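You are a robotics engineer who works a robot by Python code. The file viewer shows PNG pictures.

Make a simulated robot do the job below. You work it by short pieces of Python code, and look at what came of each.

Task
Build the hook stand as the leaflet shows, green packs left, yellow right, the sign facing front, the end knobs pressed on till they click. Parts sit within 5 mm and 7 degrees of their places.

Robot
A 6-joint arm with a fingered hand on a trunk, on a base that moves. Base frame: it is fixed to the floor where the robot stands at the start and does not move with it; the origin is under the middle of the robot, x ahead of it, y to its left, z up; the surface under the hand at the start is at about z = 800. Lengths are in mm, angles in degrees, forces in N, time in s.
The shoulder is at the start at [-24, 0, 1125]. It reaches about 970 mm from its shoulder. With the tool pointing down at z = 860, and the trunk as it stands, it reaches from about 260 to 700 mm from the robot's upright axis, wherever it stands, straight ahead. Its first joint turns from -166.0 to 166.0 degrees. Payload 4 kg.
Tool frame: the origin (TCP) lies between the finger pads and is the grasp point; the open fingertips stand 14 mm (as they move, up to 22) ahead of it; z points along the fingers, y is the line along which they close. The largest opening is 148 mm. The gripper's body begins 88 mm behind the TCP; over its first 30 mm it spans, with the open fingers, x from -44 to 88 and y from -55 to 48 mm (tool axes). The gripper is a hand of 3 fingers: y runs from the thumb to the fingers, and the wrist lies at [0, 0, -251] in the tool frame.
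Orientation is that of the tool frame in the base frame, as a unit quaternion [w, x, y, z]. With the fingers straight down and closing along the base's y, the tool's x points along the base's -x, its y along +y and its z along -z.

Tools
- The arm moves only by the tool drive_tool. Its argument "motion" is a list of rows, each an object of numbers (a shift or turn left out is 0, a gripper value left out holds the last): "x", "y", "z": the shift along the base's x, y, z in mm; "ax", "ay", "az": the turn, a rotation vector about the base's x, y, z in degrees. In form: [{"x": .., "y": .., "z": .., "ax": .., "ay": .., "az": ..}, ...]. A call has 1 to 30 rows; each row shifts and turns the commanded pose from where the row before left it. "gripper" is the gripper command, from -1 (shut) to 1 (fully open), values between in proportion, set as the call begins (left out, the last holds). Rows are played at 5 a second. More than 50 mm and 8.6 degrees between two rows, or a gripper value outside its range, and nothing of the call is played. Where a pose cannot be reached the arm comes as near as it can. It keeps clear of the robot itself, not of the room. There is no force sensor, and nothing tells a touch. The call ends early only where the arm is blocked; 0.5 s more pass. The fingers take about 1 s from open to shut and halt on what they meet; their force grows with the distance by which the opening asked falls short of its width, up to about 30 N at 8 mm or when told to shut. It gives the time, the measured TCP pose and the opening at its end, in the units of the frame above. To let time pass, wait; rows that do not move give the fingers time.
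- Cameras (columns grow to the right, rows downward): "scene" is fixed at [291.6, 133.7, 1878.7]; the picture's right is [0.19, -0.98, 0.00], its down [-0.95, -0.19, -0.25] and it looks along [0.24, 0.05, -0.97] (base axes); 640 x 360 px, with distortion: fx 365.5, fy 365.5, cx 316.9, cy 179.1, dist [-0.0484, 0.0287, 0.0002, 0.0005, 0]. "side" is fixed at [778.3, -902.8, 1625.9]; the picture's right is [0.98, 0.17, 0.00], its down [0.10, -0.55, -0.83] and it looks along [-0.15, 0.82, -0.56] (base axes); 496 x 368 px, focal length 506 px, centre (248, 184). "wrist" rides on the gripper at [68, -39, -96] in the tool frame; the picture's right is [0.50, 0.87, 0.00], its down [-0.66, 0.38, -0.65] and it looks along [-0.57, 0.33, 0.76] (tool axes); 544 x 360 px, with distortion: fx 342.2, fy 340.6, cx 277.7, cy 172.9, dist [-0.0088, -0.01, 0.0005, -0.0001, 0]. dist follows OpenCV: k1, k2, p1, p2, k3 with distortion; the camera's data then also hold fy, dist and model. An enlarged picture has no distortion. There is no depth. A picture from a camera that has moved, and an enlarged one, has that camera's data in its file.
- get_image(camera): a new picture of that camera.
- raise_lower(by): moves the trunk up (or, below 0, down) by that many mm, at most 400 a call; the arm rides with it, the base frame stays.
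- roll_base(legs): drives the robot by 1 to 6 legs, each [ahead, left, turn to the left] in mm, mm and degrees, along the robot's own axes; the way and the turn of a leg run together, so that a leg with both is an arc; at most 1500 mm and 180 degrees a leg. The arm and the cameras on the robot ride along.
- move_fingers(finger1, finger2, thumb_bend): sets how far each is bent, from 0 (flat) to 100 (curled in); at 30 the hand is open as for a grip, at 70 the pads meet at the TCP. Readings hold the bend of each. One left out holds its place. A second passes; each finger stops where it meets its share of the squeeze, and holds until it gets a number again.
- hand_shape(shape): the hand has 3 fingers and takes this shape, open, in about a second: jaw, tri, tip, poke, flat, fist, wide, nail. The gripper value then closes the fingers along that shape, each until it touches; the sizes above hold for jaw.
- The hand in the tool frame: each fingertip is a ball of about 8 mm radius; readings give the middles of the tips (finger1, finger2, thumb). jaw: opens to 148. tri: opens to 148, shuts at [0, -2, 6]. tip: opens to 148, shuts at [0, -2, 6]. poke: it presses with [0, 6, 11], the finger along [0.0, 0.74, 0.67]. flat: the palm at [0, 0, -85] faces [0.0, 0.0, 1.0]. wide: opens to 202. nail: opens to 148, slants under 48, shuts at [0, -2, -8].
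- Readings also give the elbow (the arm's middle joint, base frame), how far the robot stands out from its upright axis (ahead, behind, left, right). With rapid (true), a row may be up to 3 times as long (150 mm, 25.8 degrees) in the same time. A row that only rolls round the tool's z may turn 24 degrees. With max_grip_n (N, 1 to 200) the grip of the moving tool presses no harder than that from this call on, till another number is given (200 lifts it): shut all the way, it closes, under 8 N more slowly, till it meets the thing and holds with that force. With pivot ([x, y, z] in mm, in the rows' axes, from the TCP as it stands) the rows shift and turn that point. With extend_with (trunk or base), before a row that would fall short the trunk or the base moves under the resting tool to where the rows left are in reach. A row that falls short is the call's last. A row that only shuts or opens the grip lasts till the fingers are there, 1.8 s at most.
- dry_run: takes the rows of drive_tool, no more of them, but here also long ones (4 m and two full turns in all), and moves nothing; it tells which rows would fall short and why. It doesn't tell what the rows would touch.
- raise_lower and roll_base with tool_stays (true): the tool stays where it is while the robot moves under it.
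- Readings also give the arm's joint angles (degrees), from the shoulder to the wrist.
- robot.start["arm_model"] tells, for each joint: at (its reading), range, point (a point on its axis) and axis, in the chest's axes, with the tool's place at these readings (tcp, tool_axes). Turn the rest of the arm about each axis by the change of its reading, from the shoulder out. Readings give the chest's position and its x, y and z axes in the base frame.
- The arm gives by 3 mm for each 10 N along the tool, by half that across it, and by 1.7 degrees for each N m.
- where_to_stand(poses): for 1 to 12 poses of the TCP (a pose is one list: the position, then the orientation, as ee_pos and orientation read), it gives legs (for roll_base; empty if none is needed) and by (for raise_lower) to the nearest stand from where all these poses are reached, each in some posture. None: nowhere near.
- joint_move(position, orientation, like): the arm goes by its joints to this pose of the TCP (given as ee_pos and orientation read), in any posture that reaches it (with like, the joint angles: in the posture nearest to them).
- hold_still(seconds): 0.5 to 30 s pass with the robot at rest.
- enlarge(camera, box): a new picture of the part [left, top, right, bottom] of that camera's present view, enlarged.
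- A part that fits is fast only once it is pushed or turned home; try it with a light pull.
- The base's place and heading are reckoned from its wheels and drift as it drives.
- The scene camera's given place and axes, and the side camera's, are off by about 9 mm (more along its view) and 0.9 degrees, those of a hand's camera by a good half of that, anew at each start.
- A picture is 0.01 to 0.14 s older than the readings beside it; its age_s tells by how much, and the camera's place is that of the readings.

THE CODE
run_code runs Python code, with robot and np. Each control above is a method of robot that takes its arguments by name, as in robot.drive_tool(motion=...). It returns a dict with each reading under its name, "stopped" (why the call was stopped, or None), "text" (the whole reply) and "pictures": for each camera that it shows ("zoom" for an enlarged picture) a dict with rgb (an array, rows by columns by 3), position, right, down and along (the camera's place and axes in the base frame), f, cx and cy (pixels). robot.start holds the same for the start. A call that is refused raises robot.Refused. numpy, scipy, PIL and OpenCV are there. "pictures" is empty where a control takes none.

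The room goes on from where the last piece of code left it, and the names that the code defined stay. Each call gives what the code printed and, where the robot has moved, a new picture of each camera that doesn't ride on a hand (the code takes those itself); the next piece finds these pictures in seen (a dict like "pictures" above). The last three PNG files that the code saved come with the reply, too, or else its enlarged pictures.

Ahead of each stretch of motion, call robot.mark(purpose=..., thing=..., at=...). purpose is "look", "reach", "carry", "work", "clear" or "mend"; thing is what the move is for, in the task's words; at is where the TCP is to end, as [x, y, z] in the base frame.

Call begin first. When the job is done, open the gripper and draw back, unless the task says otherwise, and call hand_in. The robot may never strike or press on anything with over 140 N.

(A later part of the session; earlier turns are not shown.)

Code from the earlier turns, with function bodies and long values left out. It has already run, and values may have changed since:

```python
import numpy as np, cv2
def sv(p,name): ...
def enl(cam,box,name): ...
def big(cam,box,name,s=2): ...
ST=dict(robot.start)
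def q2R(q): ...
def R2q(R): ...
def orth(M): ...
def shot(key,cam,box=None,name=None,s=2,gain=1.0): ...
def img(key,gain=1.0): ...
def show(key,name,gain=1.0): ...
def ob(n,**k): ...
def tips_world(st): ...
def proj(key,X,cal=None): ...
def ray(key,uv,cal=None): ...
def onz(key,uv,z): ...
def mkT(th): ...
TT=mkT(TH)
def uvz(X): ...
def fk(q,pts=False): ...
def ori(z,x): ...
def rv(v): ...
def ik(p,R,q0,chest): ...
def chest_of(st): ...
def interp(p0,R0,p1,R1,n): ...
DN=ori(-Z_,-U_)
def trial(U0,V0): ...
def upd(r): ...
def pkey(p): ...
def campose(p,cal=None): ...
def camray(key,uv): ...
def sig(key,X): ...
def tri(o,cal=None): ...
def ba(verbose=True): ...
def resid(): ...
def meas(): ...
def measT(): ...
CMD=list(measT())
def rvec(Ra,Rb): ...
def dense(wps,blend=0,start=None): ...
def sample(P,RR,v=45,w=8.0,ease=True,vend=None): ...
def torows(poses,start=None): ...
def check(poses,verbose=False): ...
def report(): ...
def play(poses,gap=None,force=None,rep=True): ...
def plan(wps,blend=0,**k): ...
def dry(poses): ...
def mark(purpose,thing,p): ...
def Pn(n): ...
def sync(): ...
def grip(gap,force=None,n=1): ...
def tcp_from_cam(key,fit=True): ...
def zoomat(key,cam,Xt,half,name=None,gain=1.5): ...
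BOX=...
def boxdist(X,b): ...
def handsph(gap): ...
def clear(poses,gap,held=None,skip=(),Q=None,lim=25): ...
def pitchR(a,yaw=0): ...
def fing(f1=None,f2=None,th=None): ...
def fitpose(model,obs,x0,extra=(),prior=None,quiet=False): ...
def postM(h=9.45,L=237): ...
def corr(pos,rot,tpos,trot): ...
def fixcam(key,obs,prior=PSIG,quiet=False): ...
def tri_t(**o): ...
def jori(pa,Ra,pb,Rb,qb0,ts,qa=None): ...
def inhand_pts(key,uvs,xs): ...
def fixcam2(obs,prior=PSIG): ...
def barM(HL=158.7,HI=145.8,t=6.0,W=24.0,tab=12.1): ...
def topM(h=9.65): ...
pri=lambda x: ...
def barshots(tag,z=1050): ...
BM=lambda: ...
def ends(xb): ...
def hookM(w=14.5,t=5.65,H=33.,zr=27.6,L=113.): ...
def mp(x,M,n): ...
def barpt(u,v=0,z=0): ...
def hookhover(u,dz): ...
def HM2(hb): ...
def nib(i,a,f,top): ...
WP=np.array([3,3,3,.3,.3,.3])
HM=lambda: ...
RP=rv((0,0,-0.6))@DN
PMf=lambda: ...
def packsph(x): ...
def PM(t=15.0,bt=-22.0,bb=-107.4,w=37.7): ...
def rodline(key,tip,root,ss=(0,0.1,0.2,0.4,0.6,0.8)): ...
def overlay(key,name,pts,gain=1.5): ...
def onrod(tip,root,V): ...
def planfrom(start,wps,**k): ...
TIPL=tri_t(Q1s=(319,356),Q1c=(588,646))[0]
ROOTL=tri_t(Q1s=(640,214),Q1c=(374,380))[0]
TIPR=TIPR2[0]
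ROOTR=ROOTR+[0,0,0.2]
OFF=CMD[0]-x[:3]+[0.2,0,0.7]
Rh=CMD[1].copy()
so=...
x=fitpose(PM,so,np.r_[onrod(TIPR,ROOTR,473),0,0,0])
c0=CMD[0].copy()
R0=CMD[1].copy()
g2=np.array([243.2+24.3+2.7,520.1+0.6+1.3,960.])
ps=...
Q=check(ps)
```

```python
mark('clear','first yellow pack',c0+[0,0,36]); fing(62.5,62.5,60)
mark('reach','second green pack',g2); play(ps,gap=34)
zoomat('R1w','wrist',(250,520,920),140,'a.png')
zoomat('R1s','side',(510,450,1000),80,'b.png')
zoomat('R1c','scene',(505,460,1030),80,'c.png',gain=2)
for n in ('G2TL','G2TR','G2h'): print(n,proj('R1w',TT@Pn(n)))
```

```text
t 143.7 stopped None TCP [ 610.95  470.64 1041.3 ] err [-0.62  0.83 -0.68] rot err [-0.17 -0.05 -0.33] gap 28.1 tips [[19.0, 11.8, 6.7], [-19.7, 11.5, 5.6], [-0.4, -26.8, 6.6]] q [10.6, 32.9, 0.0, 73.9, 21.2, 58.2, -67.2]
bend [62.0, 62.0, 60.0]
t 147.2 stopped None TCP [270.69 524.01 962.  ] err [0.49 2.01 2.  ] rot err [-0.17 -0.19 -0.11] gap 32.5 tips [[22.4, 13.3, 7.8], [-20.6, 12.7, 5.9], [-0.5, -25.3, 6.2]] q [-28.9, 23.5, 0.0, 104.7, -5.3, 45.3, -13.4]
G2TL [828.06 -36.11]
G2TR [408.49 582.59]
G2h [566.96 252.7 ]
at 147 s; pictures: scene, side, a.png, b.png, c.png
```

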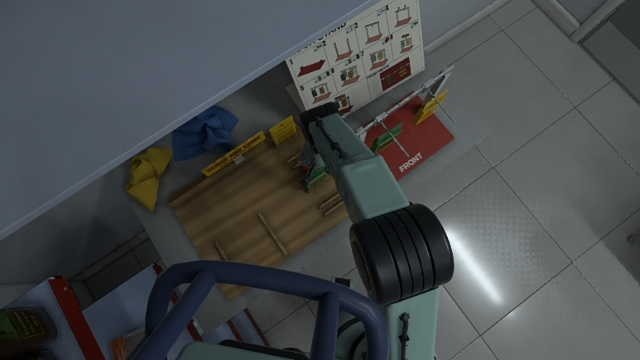

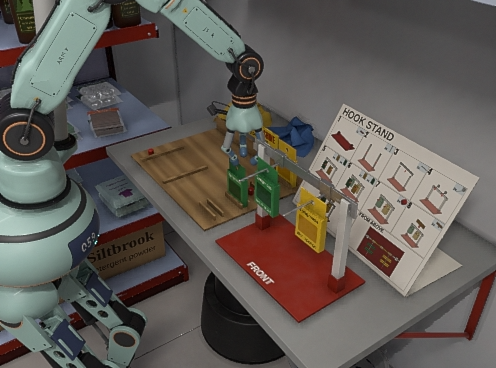

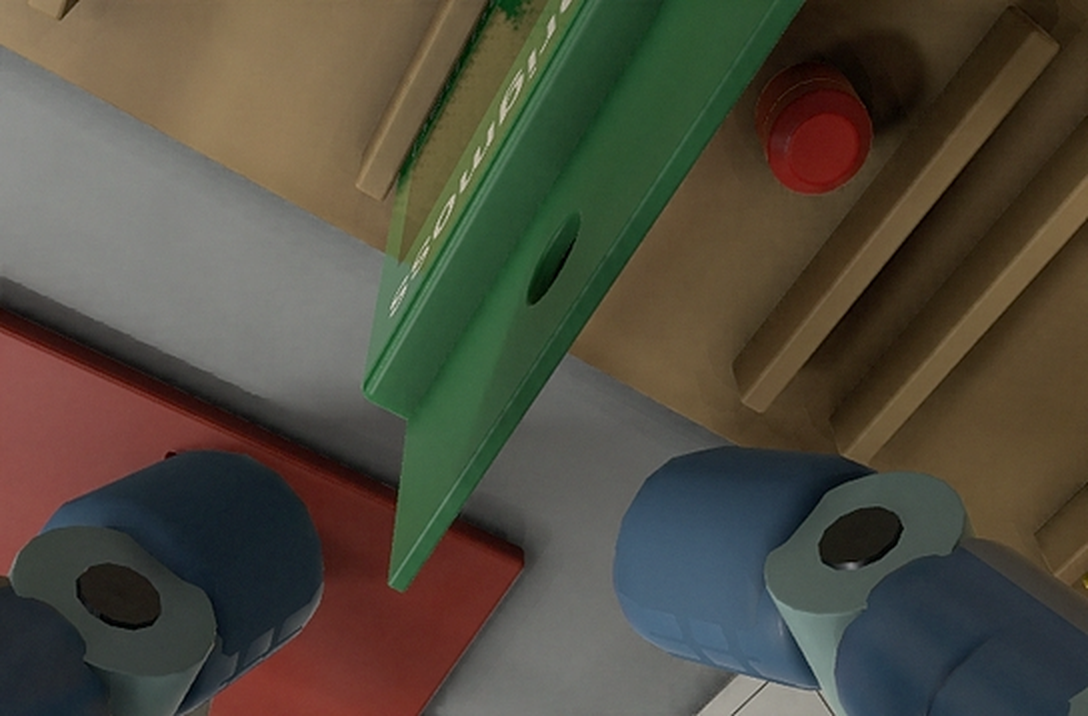

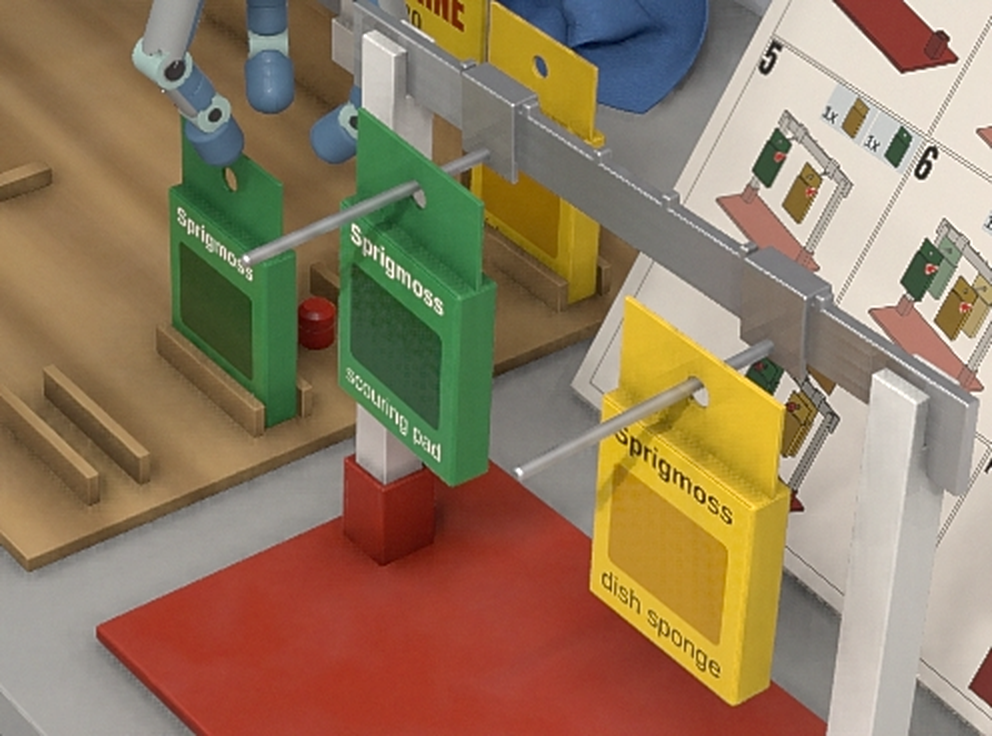

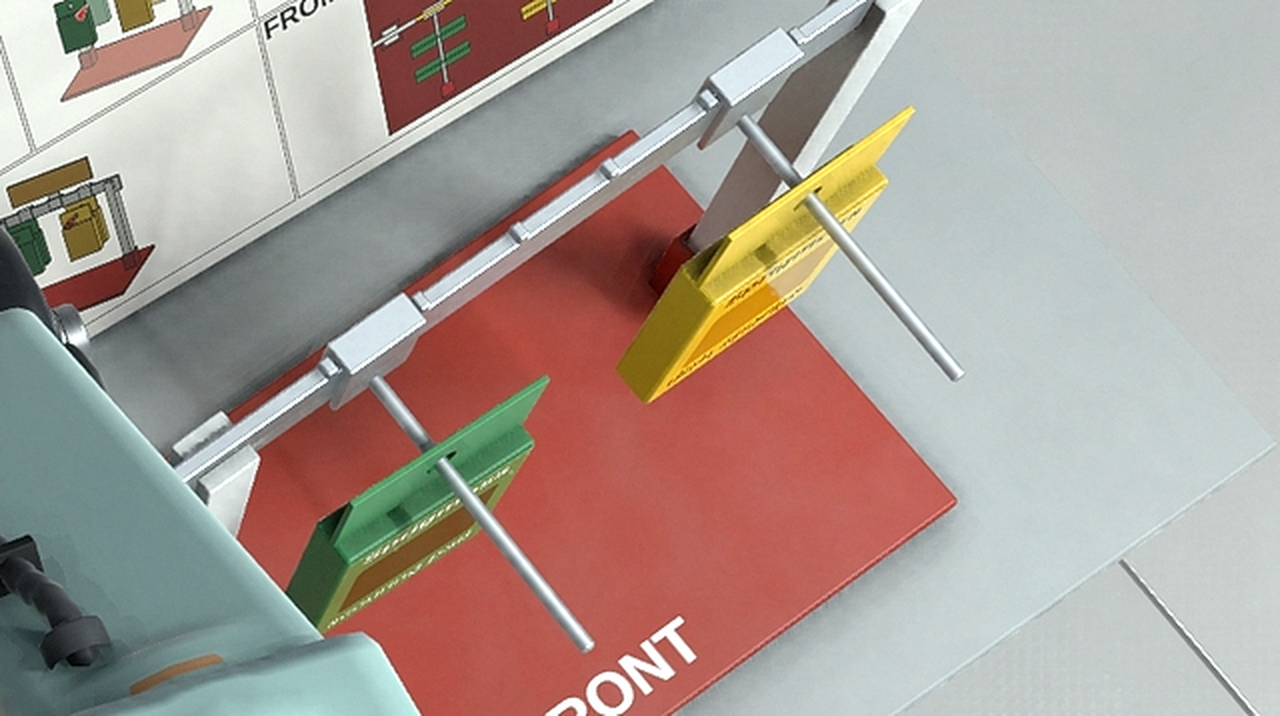

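```python
so=[('R1s','TL',(626,297)),('R1s','TR',(781,404)),('R1s','ftr',(753,511)),('R1s','btr',(788,490)),('R1s','fbl',(590,587)),('R1s','fbr',(736,704)),('R1s','bbr',(770,686)),
 ('R1c','TR',(913,107)),('R1c','TL',(727,235)),('R1c','btl',(682,264)),('R1c','ftl',(713,305)),('R1c','fbl',(648,404)),('R1c','ftr',(888,181))]
xy1=fitpose(PM,so,np.r_[onrod(TIPR,ROOTR,473),0,0,0])
print(tri_t(R1s=(246,260),R1c=(588,646)),tri_t(R1s=(519,472),R1c=(958,375)),TIPL,TIPR)
t=fixcam2([('R1w',Pn('G2TR'),(397,588)),('R1w',Pn('G2h'),(553,259))],prior=WP)
g=np.array([270.2,522.2,933.4])
mark('reach','second green pack',g)
play([(g+[0,0,14],RP),(g+[0,0,4],RP),(g,RP)])
fing(70,70,72)
mark('carry','second green pack',TIPL+[25,-16,13])
play([(g+[0,0,z],RP) for z in (0.5,3,8,15,24,32,36)])
zoomat('R2w','wrist',(250,520,957),140,'a.png')
zoomat('R2s','side',(245,520,915),60,'b.png')
```

```text
pos [ 585.    472.67 1026.51] rot [0.92 0.46 0.22] extra [] sd [0.18 0.19 0.25 0.21 0.2  0.25]
[('R1s', 'TL', [1.0, 3.0]), ('R1s', 'TR', [-0.0, -0.0]), ('R1s', 'ftr', [-1.0, 3.0]), ('R1s', 'btr', [-1.0, -1.0]), ('R1s', 'fbl', [-1.0, -1.0]), ('R1s', 'fbr', [1.0, -2.0]), ('R1s', 'bbr', [2.0, -2.0]), ('R1c', 'TR', [-1.0, 1.0]), ('R1c', 'TL', [-2.0, -1.0]), ('R1c', 'btl', [1.0, -6.0]), ('R1c', 'ftl', [2.0, 1.0]), ('R1c', 'fbl', [3.0, 2.0]), ('R1c', 'ftr', [-1.0, 3.0])]
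(array([ 434.83,  396.29, 1024.61]), array([0.41, 0.34])) (array([ 584.61,  397.77, 1024.61]), array([0.36, 0.41])) [ 434.88  396.37 1024.59] [ 584.54  397.74 1024.7 ]
camfix [ 1.35 -0.54 -0.41  0.02  0.02  0.06] [[0.4, 0.1], [-0.5, -0.1]]
TCP fit [269.97 524.15 960.61] fit-CMD [-0.23  2.15  0.61]
t 148.3 stopped None TCP [268.51 521.52 932.6 ] err [-1.69 -0.68 -0.8 ] rot err [-0.17 -0.19 -0.11] gap 32.5 tips [[22.4, 13.3, 7.8], [-20.6, 12.7, 5.9], [-0.5, -25.3, 6.2]] q [-28.8, 26.0, 0.0, 106.4, -5.7, 41.2, -13.0]
t 149.5 stopped None TCP [268.65 521.52 932.6 ] err [-1.55 -0.68 -0.8 ] rot err [-0.17 -0.19 -0.11] gap 1.7 tips [[8.6, 8.0, 7.4], [-9.9, 8.1, 7.3], [-0.2, -5.4, 5.3]] q [-28.7, 26.0, 0.0, 106.4, -5.7, 41.2, -13.0]
bend [67.0, 67.0, 70.0]
t 151.3 stopped None TCP [270.35 521.62 970.2 ] err [ 0.15 -0.58  0.8 ] rot err [-0.17 -0.19 -0.11] gap 1.3 tips [[9.7, 8.2, 8.0], [-10.7, 8.4, 7.6], [-0.4, -4.1, 3.5]] q [-28.9, 22.3, 0.0, 105.2, -5.2, 46.0, -13.5]
at 151 s; pictures: scene, side, a.png, b.png
```

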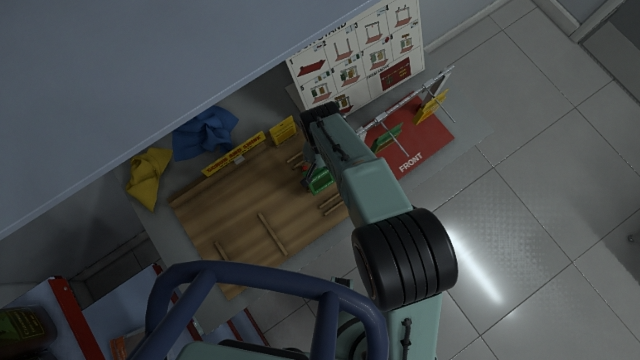

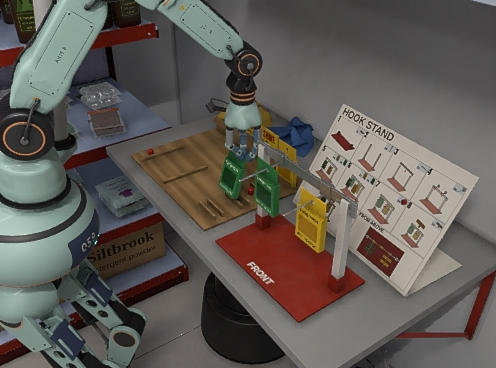

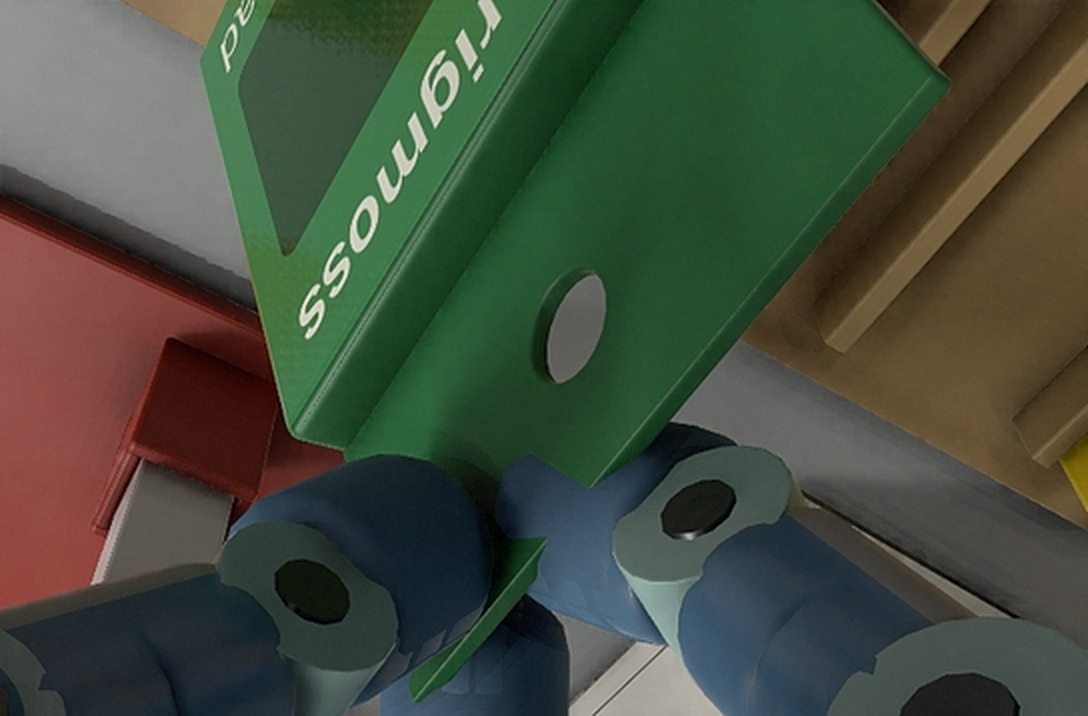

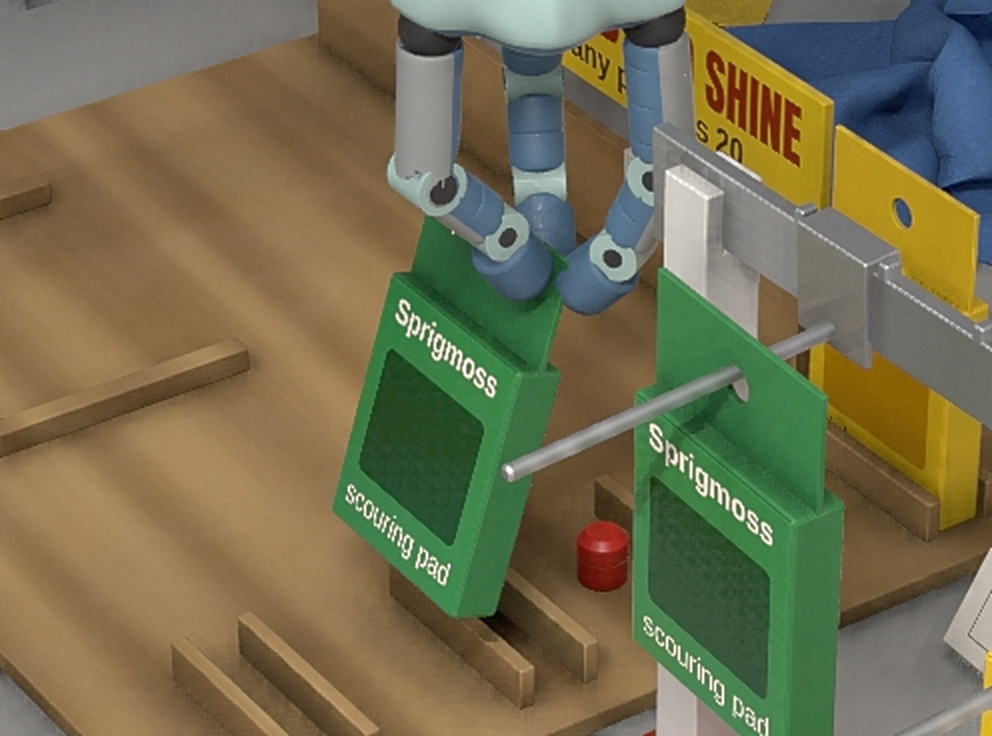

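```python
wo=[('TRf',(411,699)),('TLb',(950,85)),('hf',(569,326)),('ftr',(290,433)),('fbr',(201,58))]
so=[('R2s','ftl',(394,273)),('R2s','ftr',(521,376)),('R2s','btr',(561,373)),('R2s','fbl',(334,511)),('R2s','fbr',(457,618)),('R2s','bbr',(496,612)),('R2s','TR',(565,262))]
x=fitpose(PM,[('R2w',n,uv) for n,uv in wo]+so,[243,520,955,-17,0,0])
def inhand(key,wo,x):
    p,R=tcp_from_cam(key,False); xw=fitpose(PM,[(key,n,uv) for n,uv in wo],x,quiet=True); h=R.T@(xw[:3]-p); print('hole in tool',h, 'rel rot',rvec(R@DN.T,rv(xw[3:6])))
    for i,tp in enumerate(ST['fingertips']): print('tip in pack',rv(xw[3:6]).T@(p+R@np.array(tp)-xw[:3]))
    return h
h=inhand('R2w',wo,x)
HELD=packsph(x)
BOX.pop('G2',None); BOX['holdG2']=((200,505,808),(285,535,828))
BOX['rodL']=((431,396,1022),(437.5,503,1032)); BOX['rodR']=((581.5,397,1022),(587.5,504,1032))
ph,Rh=corr(x[:3],x[3:6],TIPL+[0,-12,0],(0.5,0,0.5)); print(ph,rvec(DN,Rh))
ph=TIPL+[0,-12,0]-Rh@h+[2.2,-0.3,0.4]; print(ph)
c0=CMD[0].copy()
ps=plan([(np.array([274,505,990.]),None),(np.array([300,410,1025.]),Rh),(np.array([360,358,1038.]),Rh),(np.array([ph[0]-5,358,ph[2]]),Rh),(ph+[0,-8,0],Rh),(ph,Rh)],blend=24,v=40,w=6,vend=[0.45,0.2,0.07])
Q=check(ps); clear(ps,4,held=HELD,Q=Q); print(np.array([p for p,R in ps]).round(0)); dry(ps)
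```

```text
pos [246.15 521.25 955.56] rot [-18.03   0.32  -1.41] extra [] sd [0.11 0.11 0.17 0.12 0.12 0.2 ]
[('R2w', 'TRf', [2.0, -1.0]), ('R2w', 'TLb', [-4.0, 3.0]), ('R2w', 'hf', [3.0, 1.0]), ('R2w', 'ftr', [-1.0, 2.0]), ('R2w', 'fbr', [0.0, -2.0]), ('R2s', 'ftl', [-3.0, 1.0]), ('R2s', 'ftr', [-4.0, 1.0]), ('R2s', 'btr', [-3.0, -2.0]), ('R2s', 'fbl', [0.0, 5.0]), ('R2s', 'fbr', [0.0, 1.0]), ('R2s', 'bbr', [1.0, -2.0]), ('R2s', 'TR', [-12.0, -1.0])]
hole in tool [24.86 -0.47 14.86] rel rot [-18.15   0.81  -0.61]
tip in pack [15.    6.21  9.4 ]
tip in pack [35.39  6.43 10.09]
tip in pack [25.2  -6.8   9.96]
[ 458.92  381.42 1038.02] [18.54 -0.15  1.31]
[ 461.94  380.33 1039.39]
rows 12 ik err 0.0 end q [  9.   8.   0. 115.  26.  41. -75.] max dq [ 7.  7.  0.  8.  9.  7. 15.] min|q6| 29.0
clearance (mm,row) {('hand', 'xbar'): (18, 1), ('hand', 'rodL'): (9, 11), ('held', 'rodL'): (7, 11)}
[[ 273.  512.  982.]
 [ 280.  482.  999.]
 [ 288.  454. 1009.]
 [ 296.  425. 1019.]
 [ 316.  396. 1028.]
 [ 343.  373. 1034.]
 [ 376.  359. 1038.]
 [ 412.  358. 1039.]
 [ 448.  361. 1039.]
 [ 461.  371. 1039.]
 [ 462.  378. 1039.]
 [ 462.  380. 1039.]]
every row is in reach
fingertips at the last pose, as now bent (base frame): [[596.0, -28.0, 1034.0], [611.0, -42.0, 1034.0], [594.0, -45.0, 1034.0]]
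at 151 s; pictures: scene, side
```

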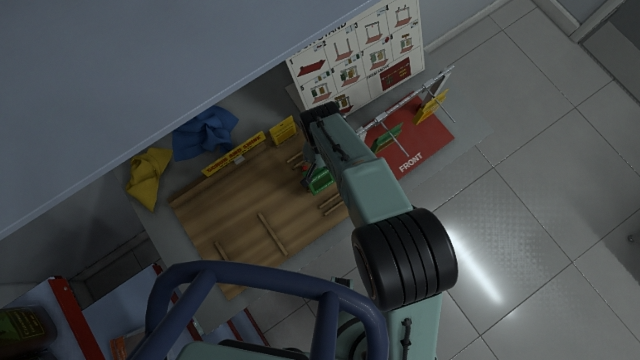

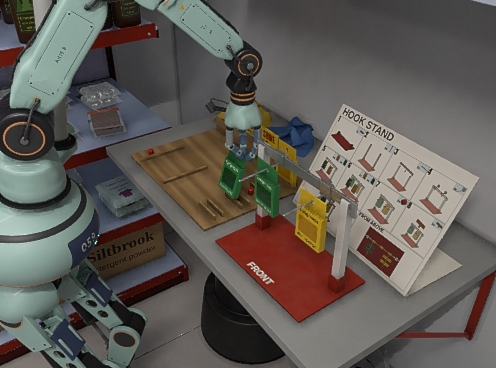

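```python
mark('carry','second green pack',ph); play(ps)
zoomat('R3w','wrist',TIPL+[5,-8,0],140,'a.png')
zoomat('R3s','side',TIPL+[0,-10,-35],60,'b.png')
zoomat('R3c','scene',TIPL+[0,10,0],54,'c.png',gain=2)
```

```text
t 154.0 stopped None TCP [ 461.57  381.   1039.7 ] err [-0.37  0.66  0.31] rot err [-0.33 -0.07 -0.37] gap 1.2 tips [[9.7, 8.2, 8.0], [-10.7, 8.4, 7.6], [-0.5, -3.8, 3.4]] q [8.9, 8.2, 0.0, 115.2, 24.7, 40.9, -73.9]
at 154 s; pictures: scene, side, a.png, b.png, c.png
```

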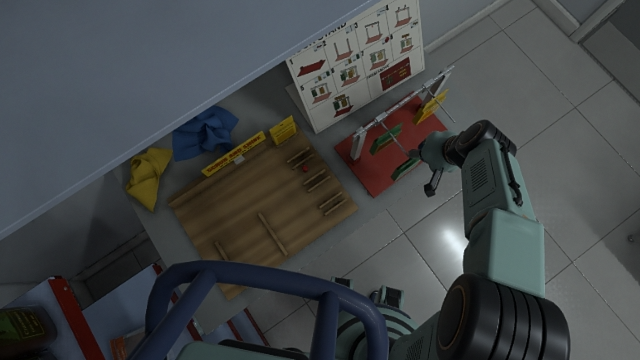

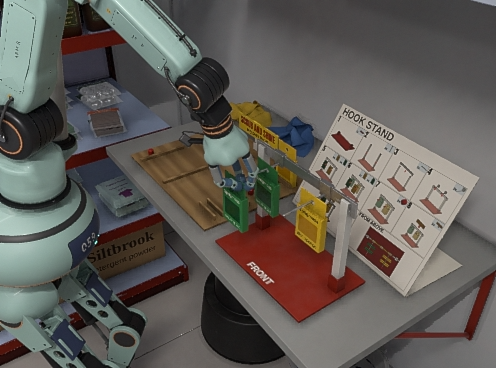

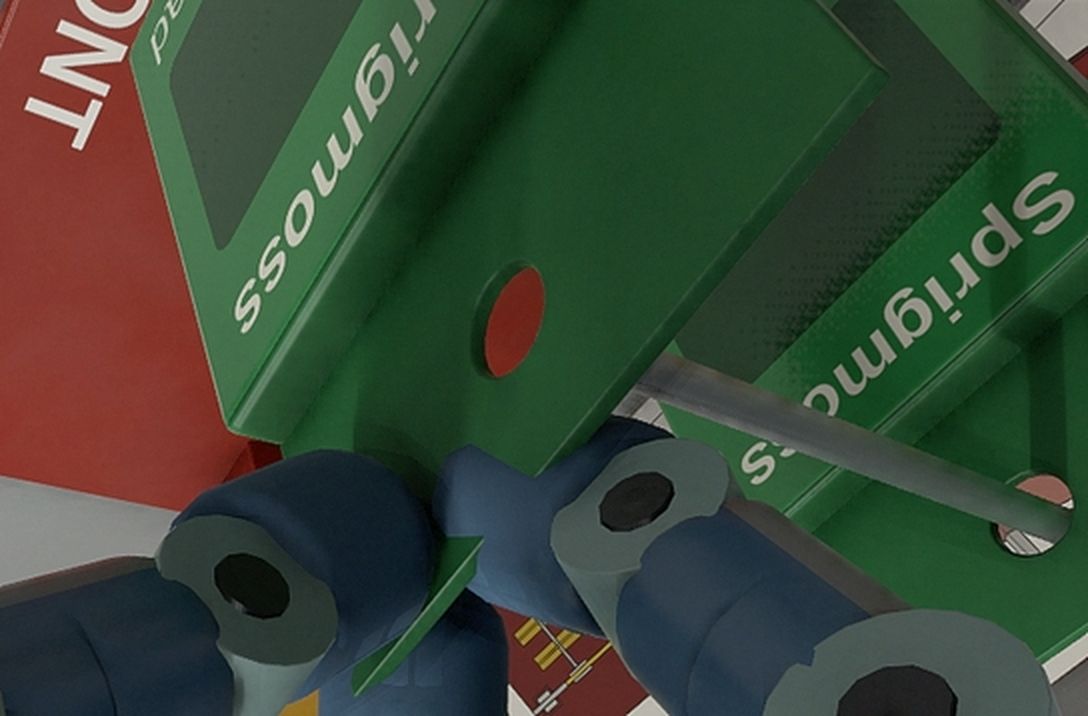

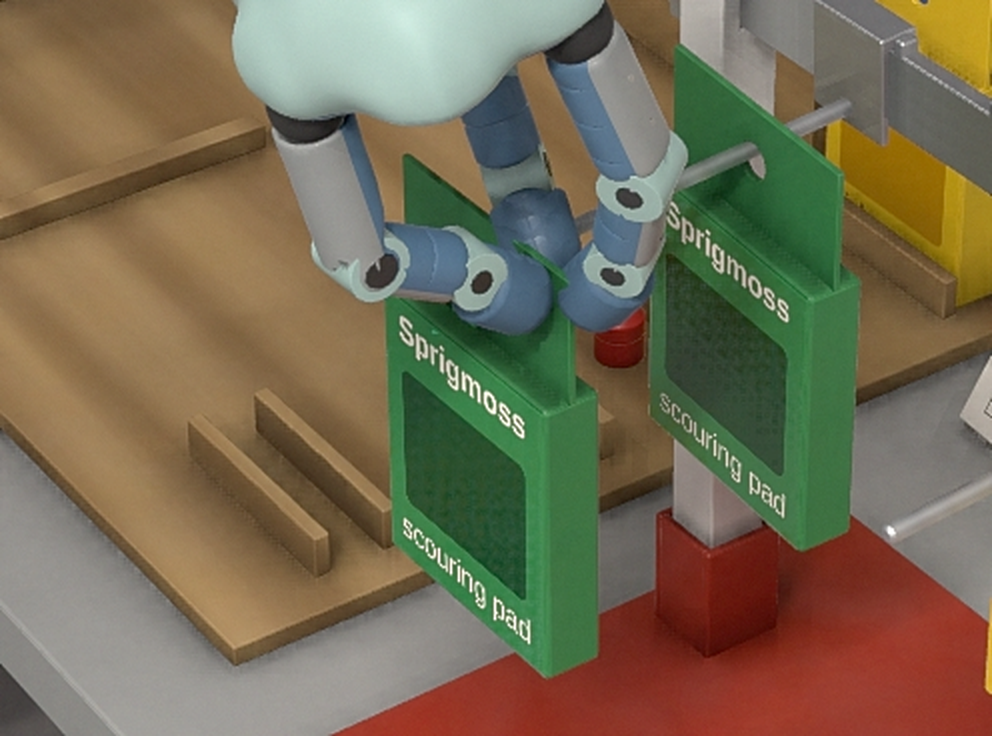

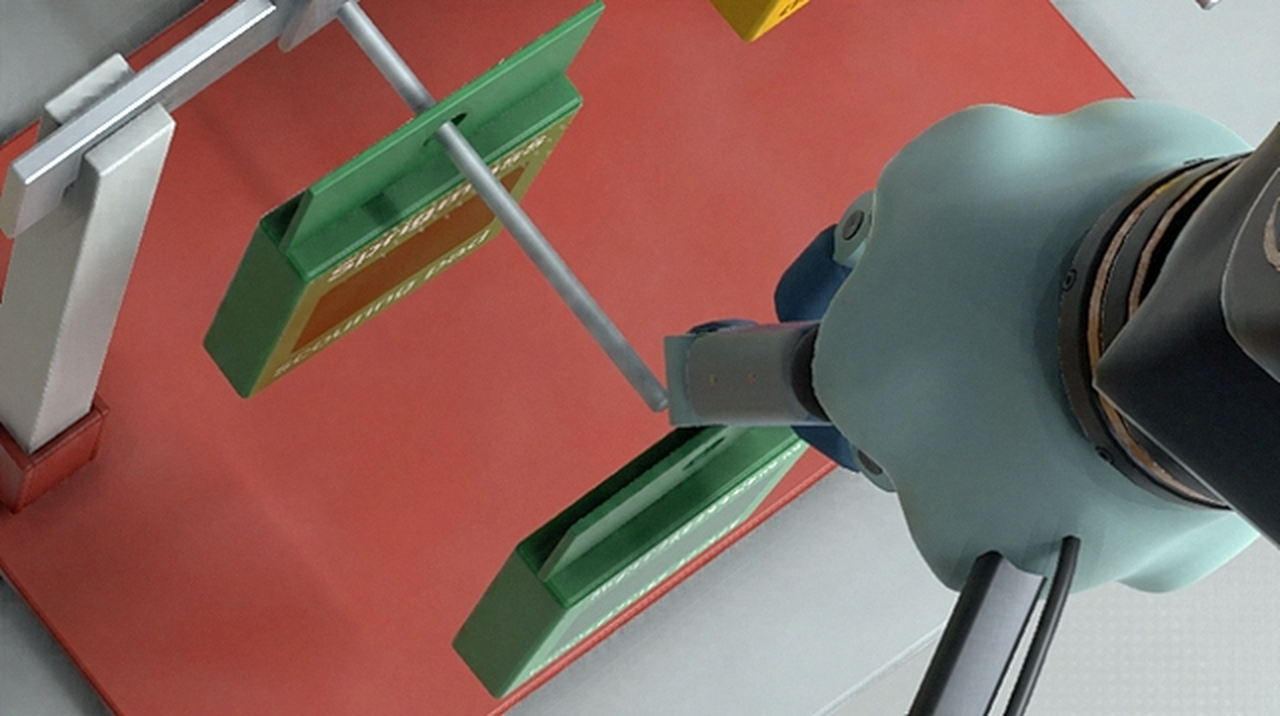

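```python
so=[('R3s','TL',(406,155)),('R3s','ftr',(548,416)),('R3s','btr',(598,395)),('R3s','fbl',(392,544)),('R3s','fbr',(548,679)),('R3s','bbr',(598,656)),
 ('R3c','hf',(704,454)),('R3c','TL',(572,528)),('R3c','btl',(516,547)),('R3c','ftl',(566,609)),('R3c','fbl',(497,698))]
x=fitpose(PM,so,np.r_[TIPL+[0,-12,0],0,0,0])
wo=[('TRf',(352,694)),('TLb',(890,78)),('hf',(508,320)),('ftr',(226,427)),('fbr',(130,58))]
h=inhand('R3w',wo,x)
t=fixcam2([('R3w',mp(x,PM(),n),uv) for n,uv in wo],prior=WP)
print(TIPL,onrod(TIPL,ROOTL,x[1]),proj('R3c',TT@TIPL))
overlay('R3w','a.png',[TIPL+(ROOTL-TIPL)*s for s in np.linspace(-0.12,1,29)])
```

```text
pos [ 435.51  384.16 1023.44] rot [-0.52 -0.8   0.69] extra [] sd [0.15 0.17 0.2  0.14 0.15 0.22]
[('R3s', 'TL', [2.0, 1.0]), ('R3s', 'ftr', [-1.0, 1.0]), ('R3s', 'btr', [2.0, -1.0]), ('R3s', 'fbl', [-1.0, 1.0]), ('R3s', 'fbr', [-2.0, -1.0]), ('R3s', 'bbr', [2.0, -3.0]), ('R3c', 'hf', [0.0, 5.0]), ('R3c', 'TL', [-1.0, -1.0]), ('R3c', 'btl', [-1.0, -3.0]), ('R3c', 'ftl', [3.0, 4.0]), ('R3c', 'fbl', [-0.0, -0.0])]
hole in tool [24.58 -0.11 15.31] rel rot [-18.73  -0.2   -1.09]
tip in pack [14.79  5.77  9.59]
tip in pack [35.18  6.17 10.03]
tip in pack [25.2  -6.9  10.09]
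camfix [ 1.3  -2.01 -0.36 -0.24  0.22 -0.43] [[-0.1, -0.6], [-0.9, 2.4], [3.2, 0.3], [-2.6, -0.4], [0.3, -0.4]]
TCP fit [ 460.16  380.28 1038.08] fit-CMD [-1.78 -0.05 -1.3 ]
[ 434.88  396.37 1024.59] [ 434.99  384.16 1024.01] [662.09 399.57]
at 154 s; pictures: a.png
```

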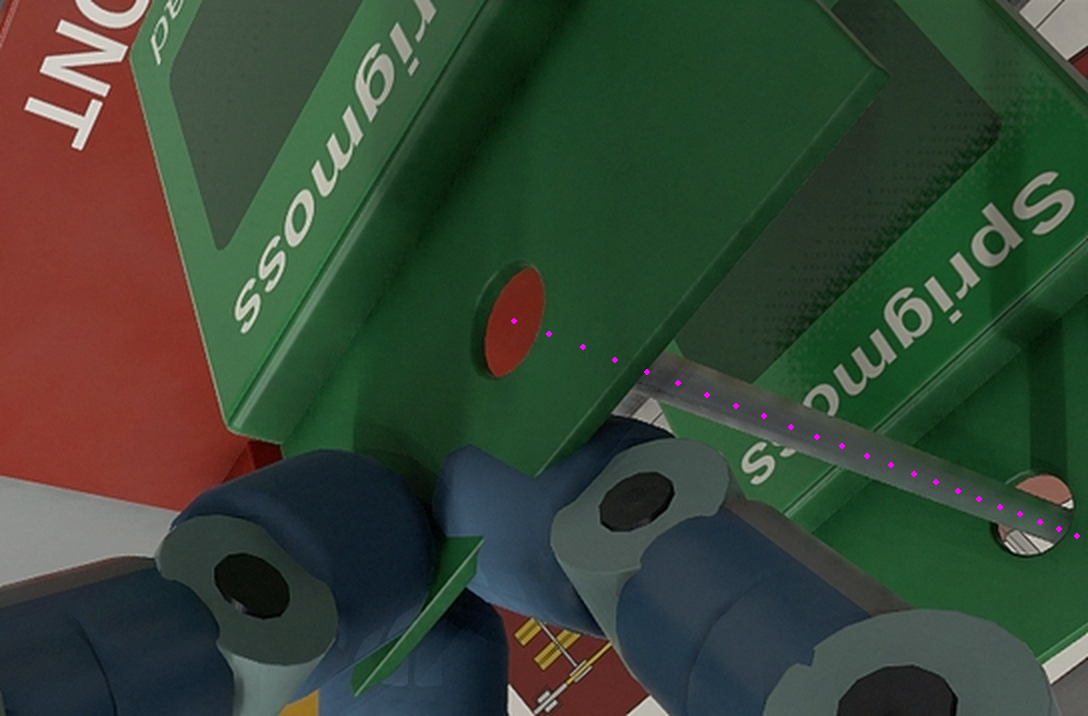

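```python
OFF=CMD[0]-x[:3]+[0.4,0,0.7]; Rh=CMD[1].copy()
ps=[(onrod(TIPL,ROOTL,V)+OFF,Rh) for V in (387,392,397,403,413,425,433,437)]+[(onrod(TIPL,ROOTL,437.3)+OFF+[0,0,-0.7],Rh)]
clear(ps,30,skip=('rodL',))
mark('carry','second green pack',ps[-1][0]); play(ps)
zoomat('R5w','wrist',onrod(TIPL,ROOTL,440)+[5,0,0],150,'a.png')
zoomat('R5s','side',onrod(TIPL,ROOTL,440)+[0,0,-35],60,'b.png')
zoomat('R5c','scene',onrod(TIPL,ROOTL,450),54,'c.png',gain=2)
```

```text
clearance (mm,row) {('hand', 'G1'): (7, 7)}
t 156.2 stopped None TCP [ 460.38  433.44 1041.8 ] err [-0.96 -0.03 -0.69] rot err [-0.33 -0.07 -0.37] gap 1.2 tips [[9.7, 8.2, 8.0], [-10.7, 8.4, 7.6], [-0.5, -3.8, 3.4]] q [3.0, 12.0, 0.0, 108.7, 21.5, 41.4, -65.4]
at 156 s; pictures: scene, side, a.png, b.png, c.png
```

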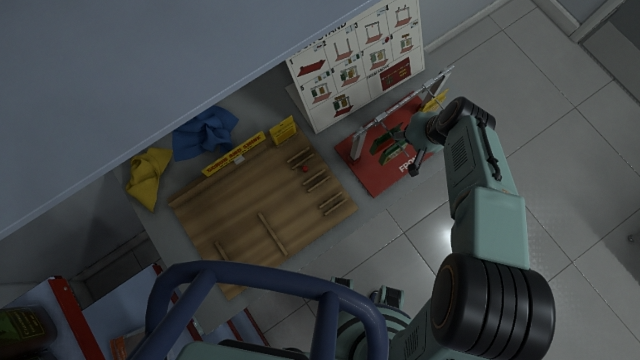

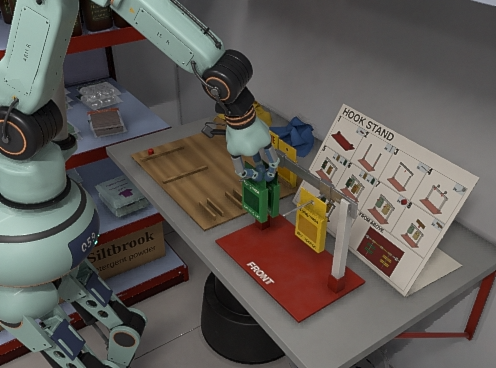

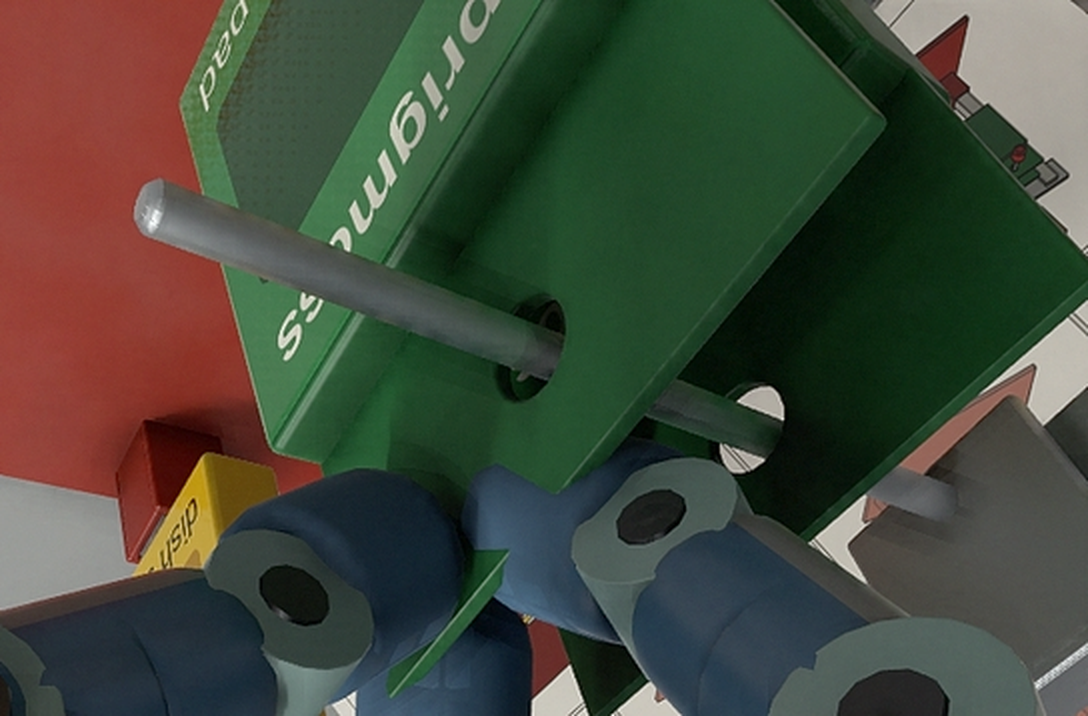

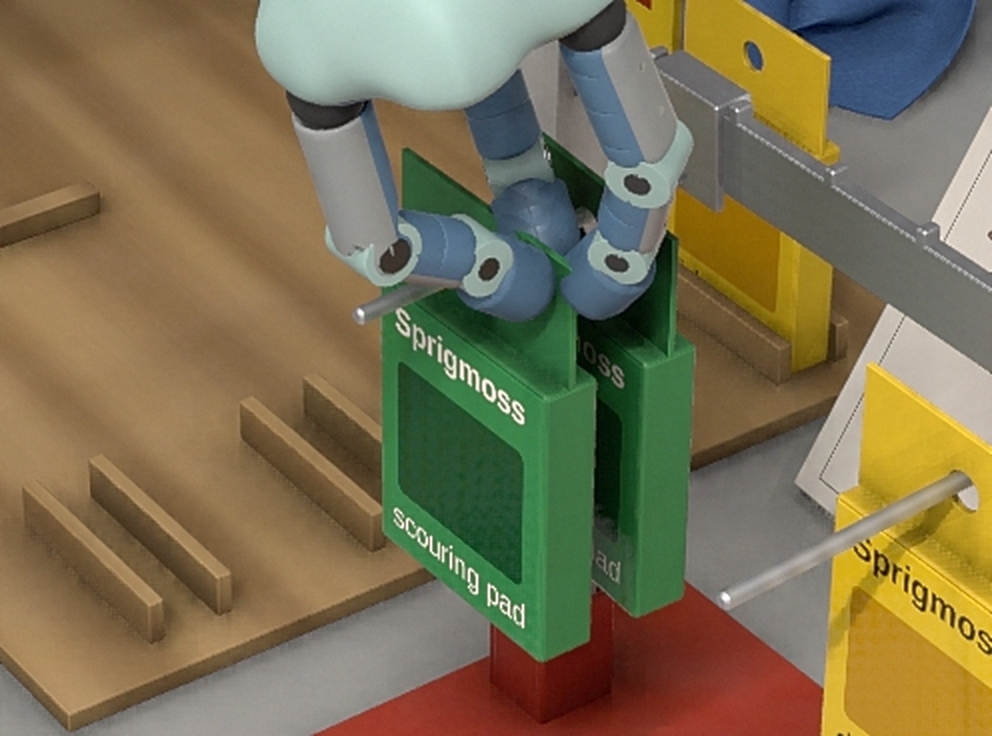

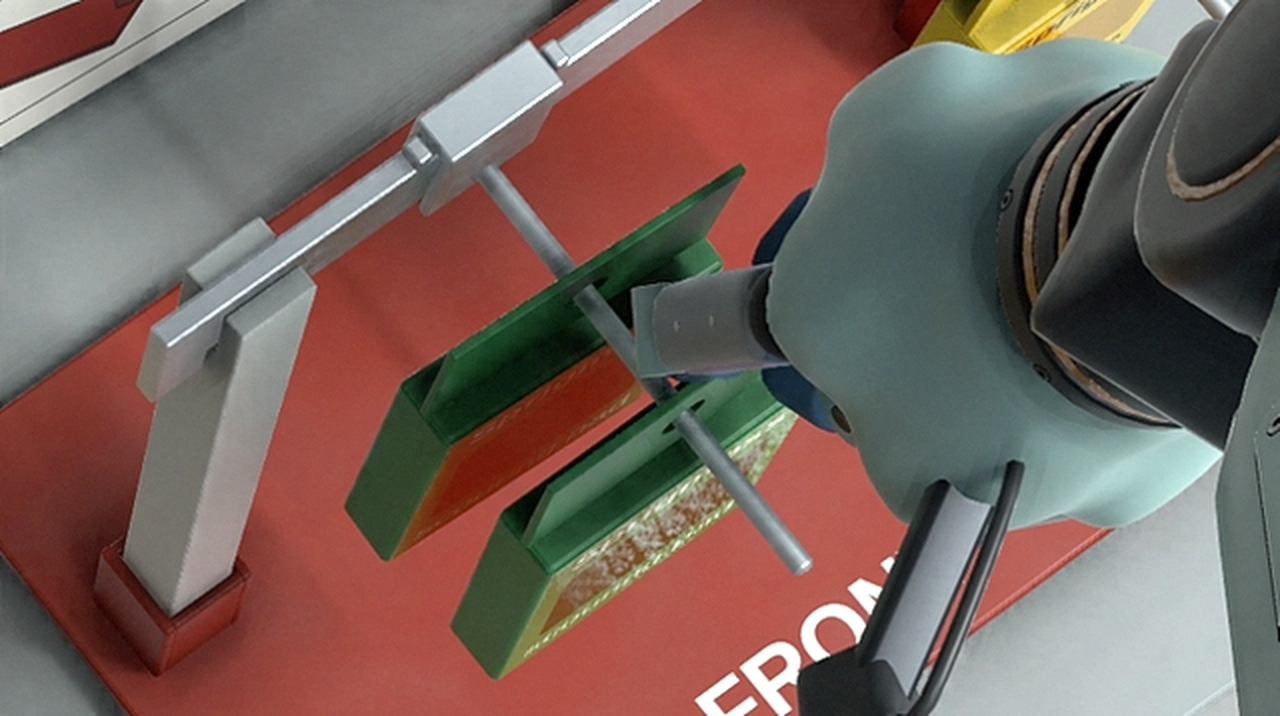

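```python
so=[('R5s','TL',(404,148)),('R5s','ftr',(548,403)),('R5s','btr',(596,382)),('R5s','fbl',(383,533)),('R5s','fbr',(540,663)),('R5s','bbr',(590,641)),
 ('R5c','hf',(684,416)),('R5c','TL',(549,485)),('R5c','btl',(501,514)),('R5c','ftl',(550,575)),('R5c','fbl',(497,680))]
x=fitpose(PM,so,np.r_[onrod(TIPL,ROOTL,437),0,0,0])
BOX['G2']=((396,427,915),(473,445,1042))
c0=CMD[0].copy(); R0=CMD[1].copy()
y2=np.array([244.8+27.0,689.3+1.8,960.])
ps=[(c0+[0,0.5,12],R0),(c0+[0,-0.5,36],R0)]+planfrom((c0+[0,-0.5,36],R0),[(c0+[-25,3,50],R0),(np.array([305,505,1088.]),RP),(y2+[0,-15,55],RP),(y2,RP)],blend=25,vend=[0.55,0.25,0.08])
Q=check(ps); clear(ps,34,Q=Q); print(np.array([p for p,R in ps]).round(0)); dry(ps)
```

```text
pos [ 434.83  437.4  1026.78] rot [-0.69 -0.91  0.42] extra [] sd [0.16 0.17 0.21 0.15 0.15 0.23]
[('R5s', 'TL', [0.0, 1.0]), ('R5s', 'ftr', [-1.0, 2.0]), ('R5s', 'btr', [2.0, -1.0]), ('R5s', 'fbl', [0.0, 0.0]), ('R5s', 'fbr', [-3.0, -0.0]), ('R5s', 'bbr', [3.0, -3.0]), ('R5c', 'hf', [-0.0, 3.0]), ('R5c', 'TL', [-1.0, -2.0]), ('R5c', 'btl', [-2.0, -3.0]), ('R5c', 'ftl', [3.0, 4.0]), ('R5c', 'fbl', [1.0, 0.0])]
rows 14 ik err 0.0 end q [-33.  47.   0.  62.  -5.  65. -11.] max dq [ 8.  7.  0.  9.  8.  6. 13.] min|q6| 43.0
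clearance (mm,row) {('hand', 'rodL'): (12, 0), ('hand', 'G1'): (8, 0), ('hand', 'G2'): (2, 0), ('hand', 'xbar'): (17, 5), ('hand', 'leaf3'): (-3, 13), ('hand', 'Y2'): (14, 13)}
[[ 461.  434. 1054.]
 [ 461.  433. 1078.]
 [ 444.  436. 1087.]
 [ 404.  454. 1091.]
 [ 364.  474. 1090.]
 [ 325.  495. 1089.]
 [ 300.  528. 1078.]
 [ 293.  569. 1061.]
 [ 285.  609. 1044.]
 [ 277.  649. 1027.]
 [ 272.  680.  998.]
 [ 272.  687.  974.]
 [ 272.  690.  963.]
 [ 272.  691.  960.]]
every row is in reach
fingertips at the last pose, as now bent (base frame): [[672.0, 327.0, 952.0], [686.0, 313.0, 952.0], [670.0, 310.0, 957.0]]
at 156 s; pictures: scene, side
```

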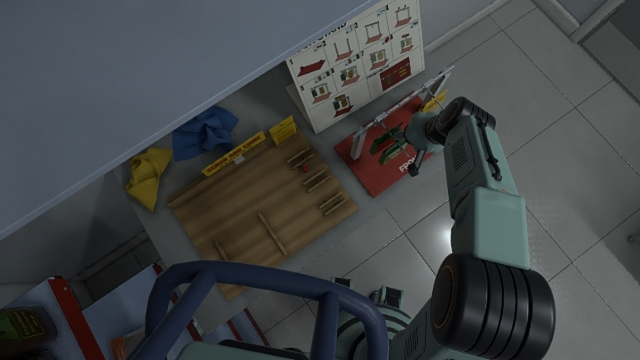

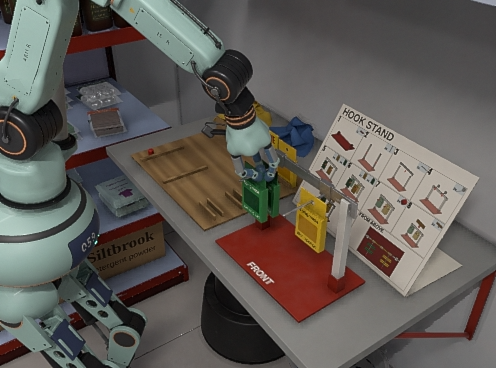

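```python
shot('LEs','side',[280,90,400,200],'a.png',gain=1.2)
shot('LEc','scene',[240,40,400,145],'b.png',gain=1.5)
print(tri_t(hs=(572,463),Q1w=(520,497)))
```

```text
(array([330.79, 647.2 , 806.1 ]), array([3.31, 0.81]))
at 156 s; pictures: a.png, b.png
```

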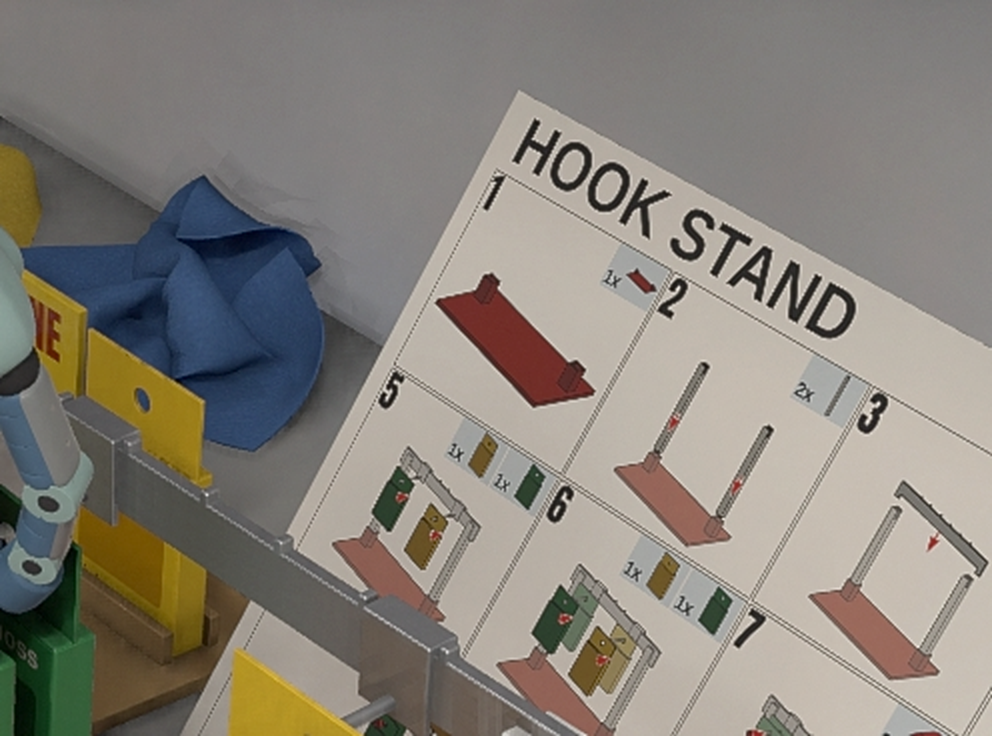

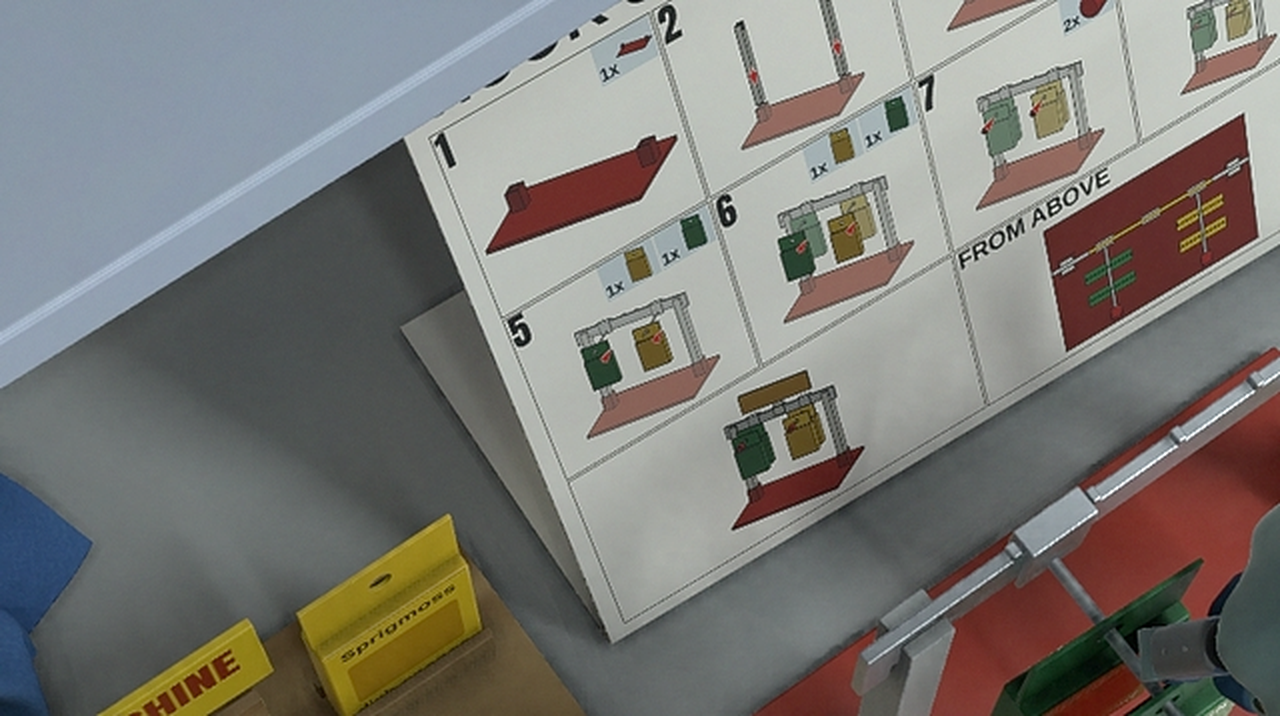

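```python
A=tri_t(LEs=(497,170),LEc=(430,137)); B=tri_t(LEs=(393,367),LEc=(503,317)); C=tri_t(hs=(572,463),LEc=(611,642)); print(A,B,C)
A=A[0];B=B[0];C=C[0]
d=(A-B)/np.linalg.norm(A-B); LE=np.array([C+d*s for s in np.arange(0,320,5)]); print(LE[::12].round(0))
def leafclear(p,R,gap):
    H=handsph(gap); X=p+H[:,:3]@R.T; D=np.linalg.norm(X[:,None]-LE[None],axis=2)-H[:,3:4]; return D.min().round(1)
print(leafclear(y2,RP,34),leafclear(y2+[0,0,-27],RP,34))
```

```text
(array([ 346.32,  777.76, 1037.86]), array([0.07, 0.07])) (array([343.77, 734.66, 962.77]), array([0.66, 0.72])) (array([328.86, 646.06, 803.7 ]), array([0.68, 0.73]))
[[ 329.  646.  804.]
 [ 331.  676.  856.]
 [ 332.  706.  908.]
 [ 334.  736.  960.]
 [ 336.  765. 1012.]
 [ 338.  795. 1064.]]
29.2 17.5
at 156 s; pictures: none, as the robot has not moved
```

```python
mark('clear','second green pack',c0+[0,0,36]); fing(62.5,62.5,60)
mark('reach','second yellow pack',y2); play(ps,gap=34)
zoomat('T1w','wrist',(250,689,920),140,'a.png')
zoomat('T1s','side',(510,450,1000),80,'b.png')
zoomat('T1c','scene',(505,460,1030),80,'c.png',gain=2)
for n in ('Y2TL','Y2TR','Y2h'): print(n,proj('T1w',TT@Pn(n)))
```

```text
t 157.5 stopped None TCP [ 460.37  433.3  1041.9 ] err [-0.96 -0.17 -0.59] rot err [-0.33 -0.07 -0.37] gap 27.2 tips [[19.7, 11.9, 6.3], [-18.7, 11.9, 6.9], [-0.1, -26.0, 5.9]] q [3.0, 12.0, 0.0, 108.8, 21.5, 41.4, -65.4]
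bend [62.0, 62.0, 60.0]
t 160.8 stopped None TCP [271.64 689.93 959.6 ] err [-0.16 -1.17 -0.4 ] rot err [-0.32 -0.13 -0.21] gap 35.0 tips [[22.3, 12.5, 5.9], [-22.3, 12.7, 6.0], [0.0, -25.0, 6.1]] q [-33.4, 46.7, 0.0, 61.5, -4.9, 65.6, -10.6]
Y2TL [821.02   0.84]
Y2TR [402.38 608.58]
Y2h [561.47 279.52]
at 161 s; pictures: scene, side, a.png, b.png, c.png
```

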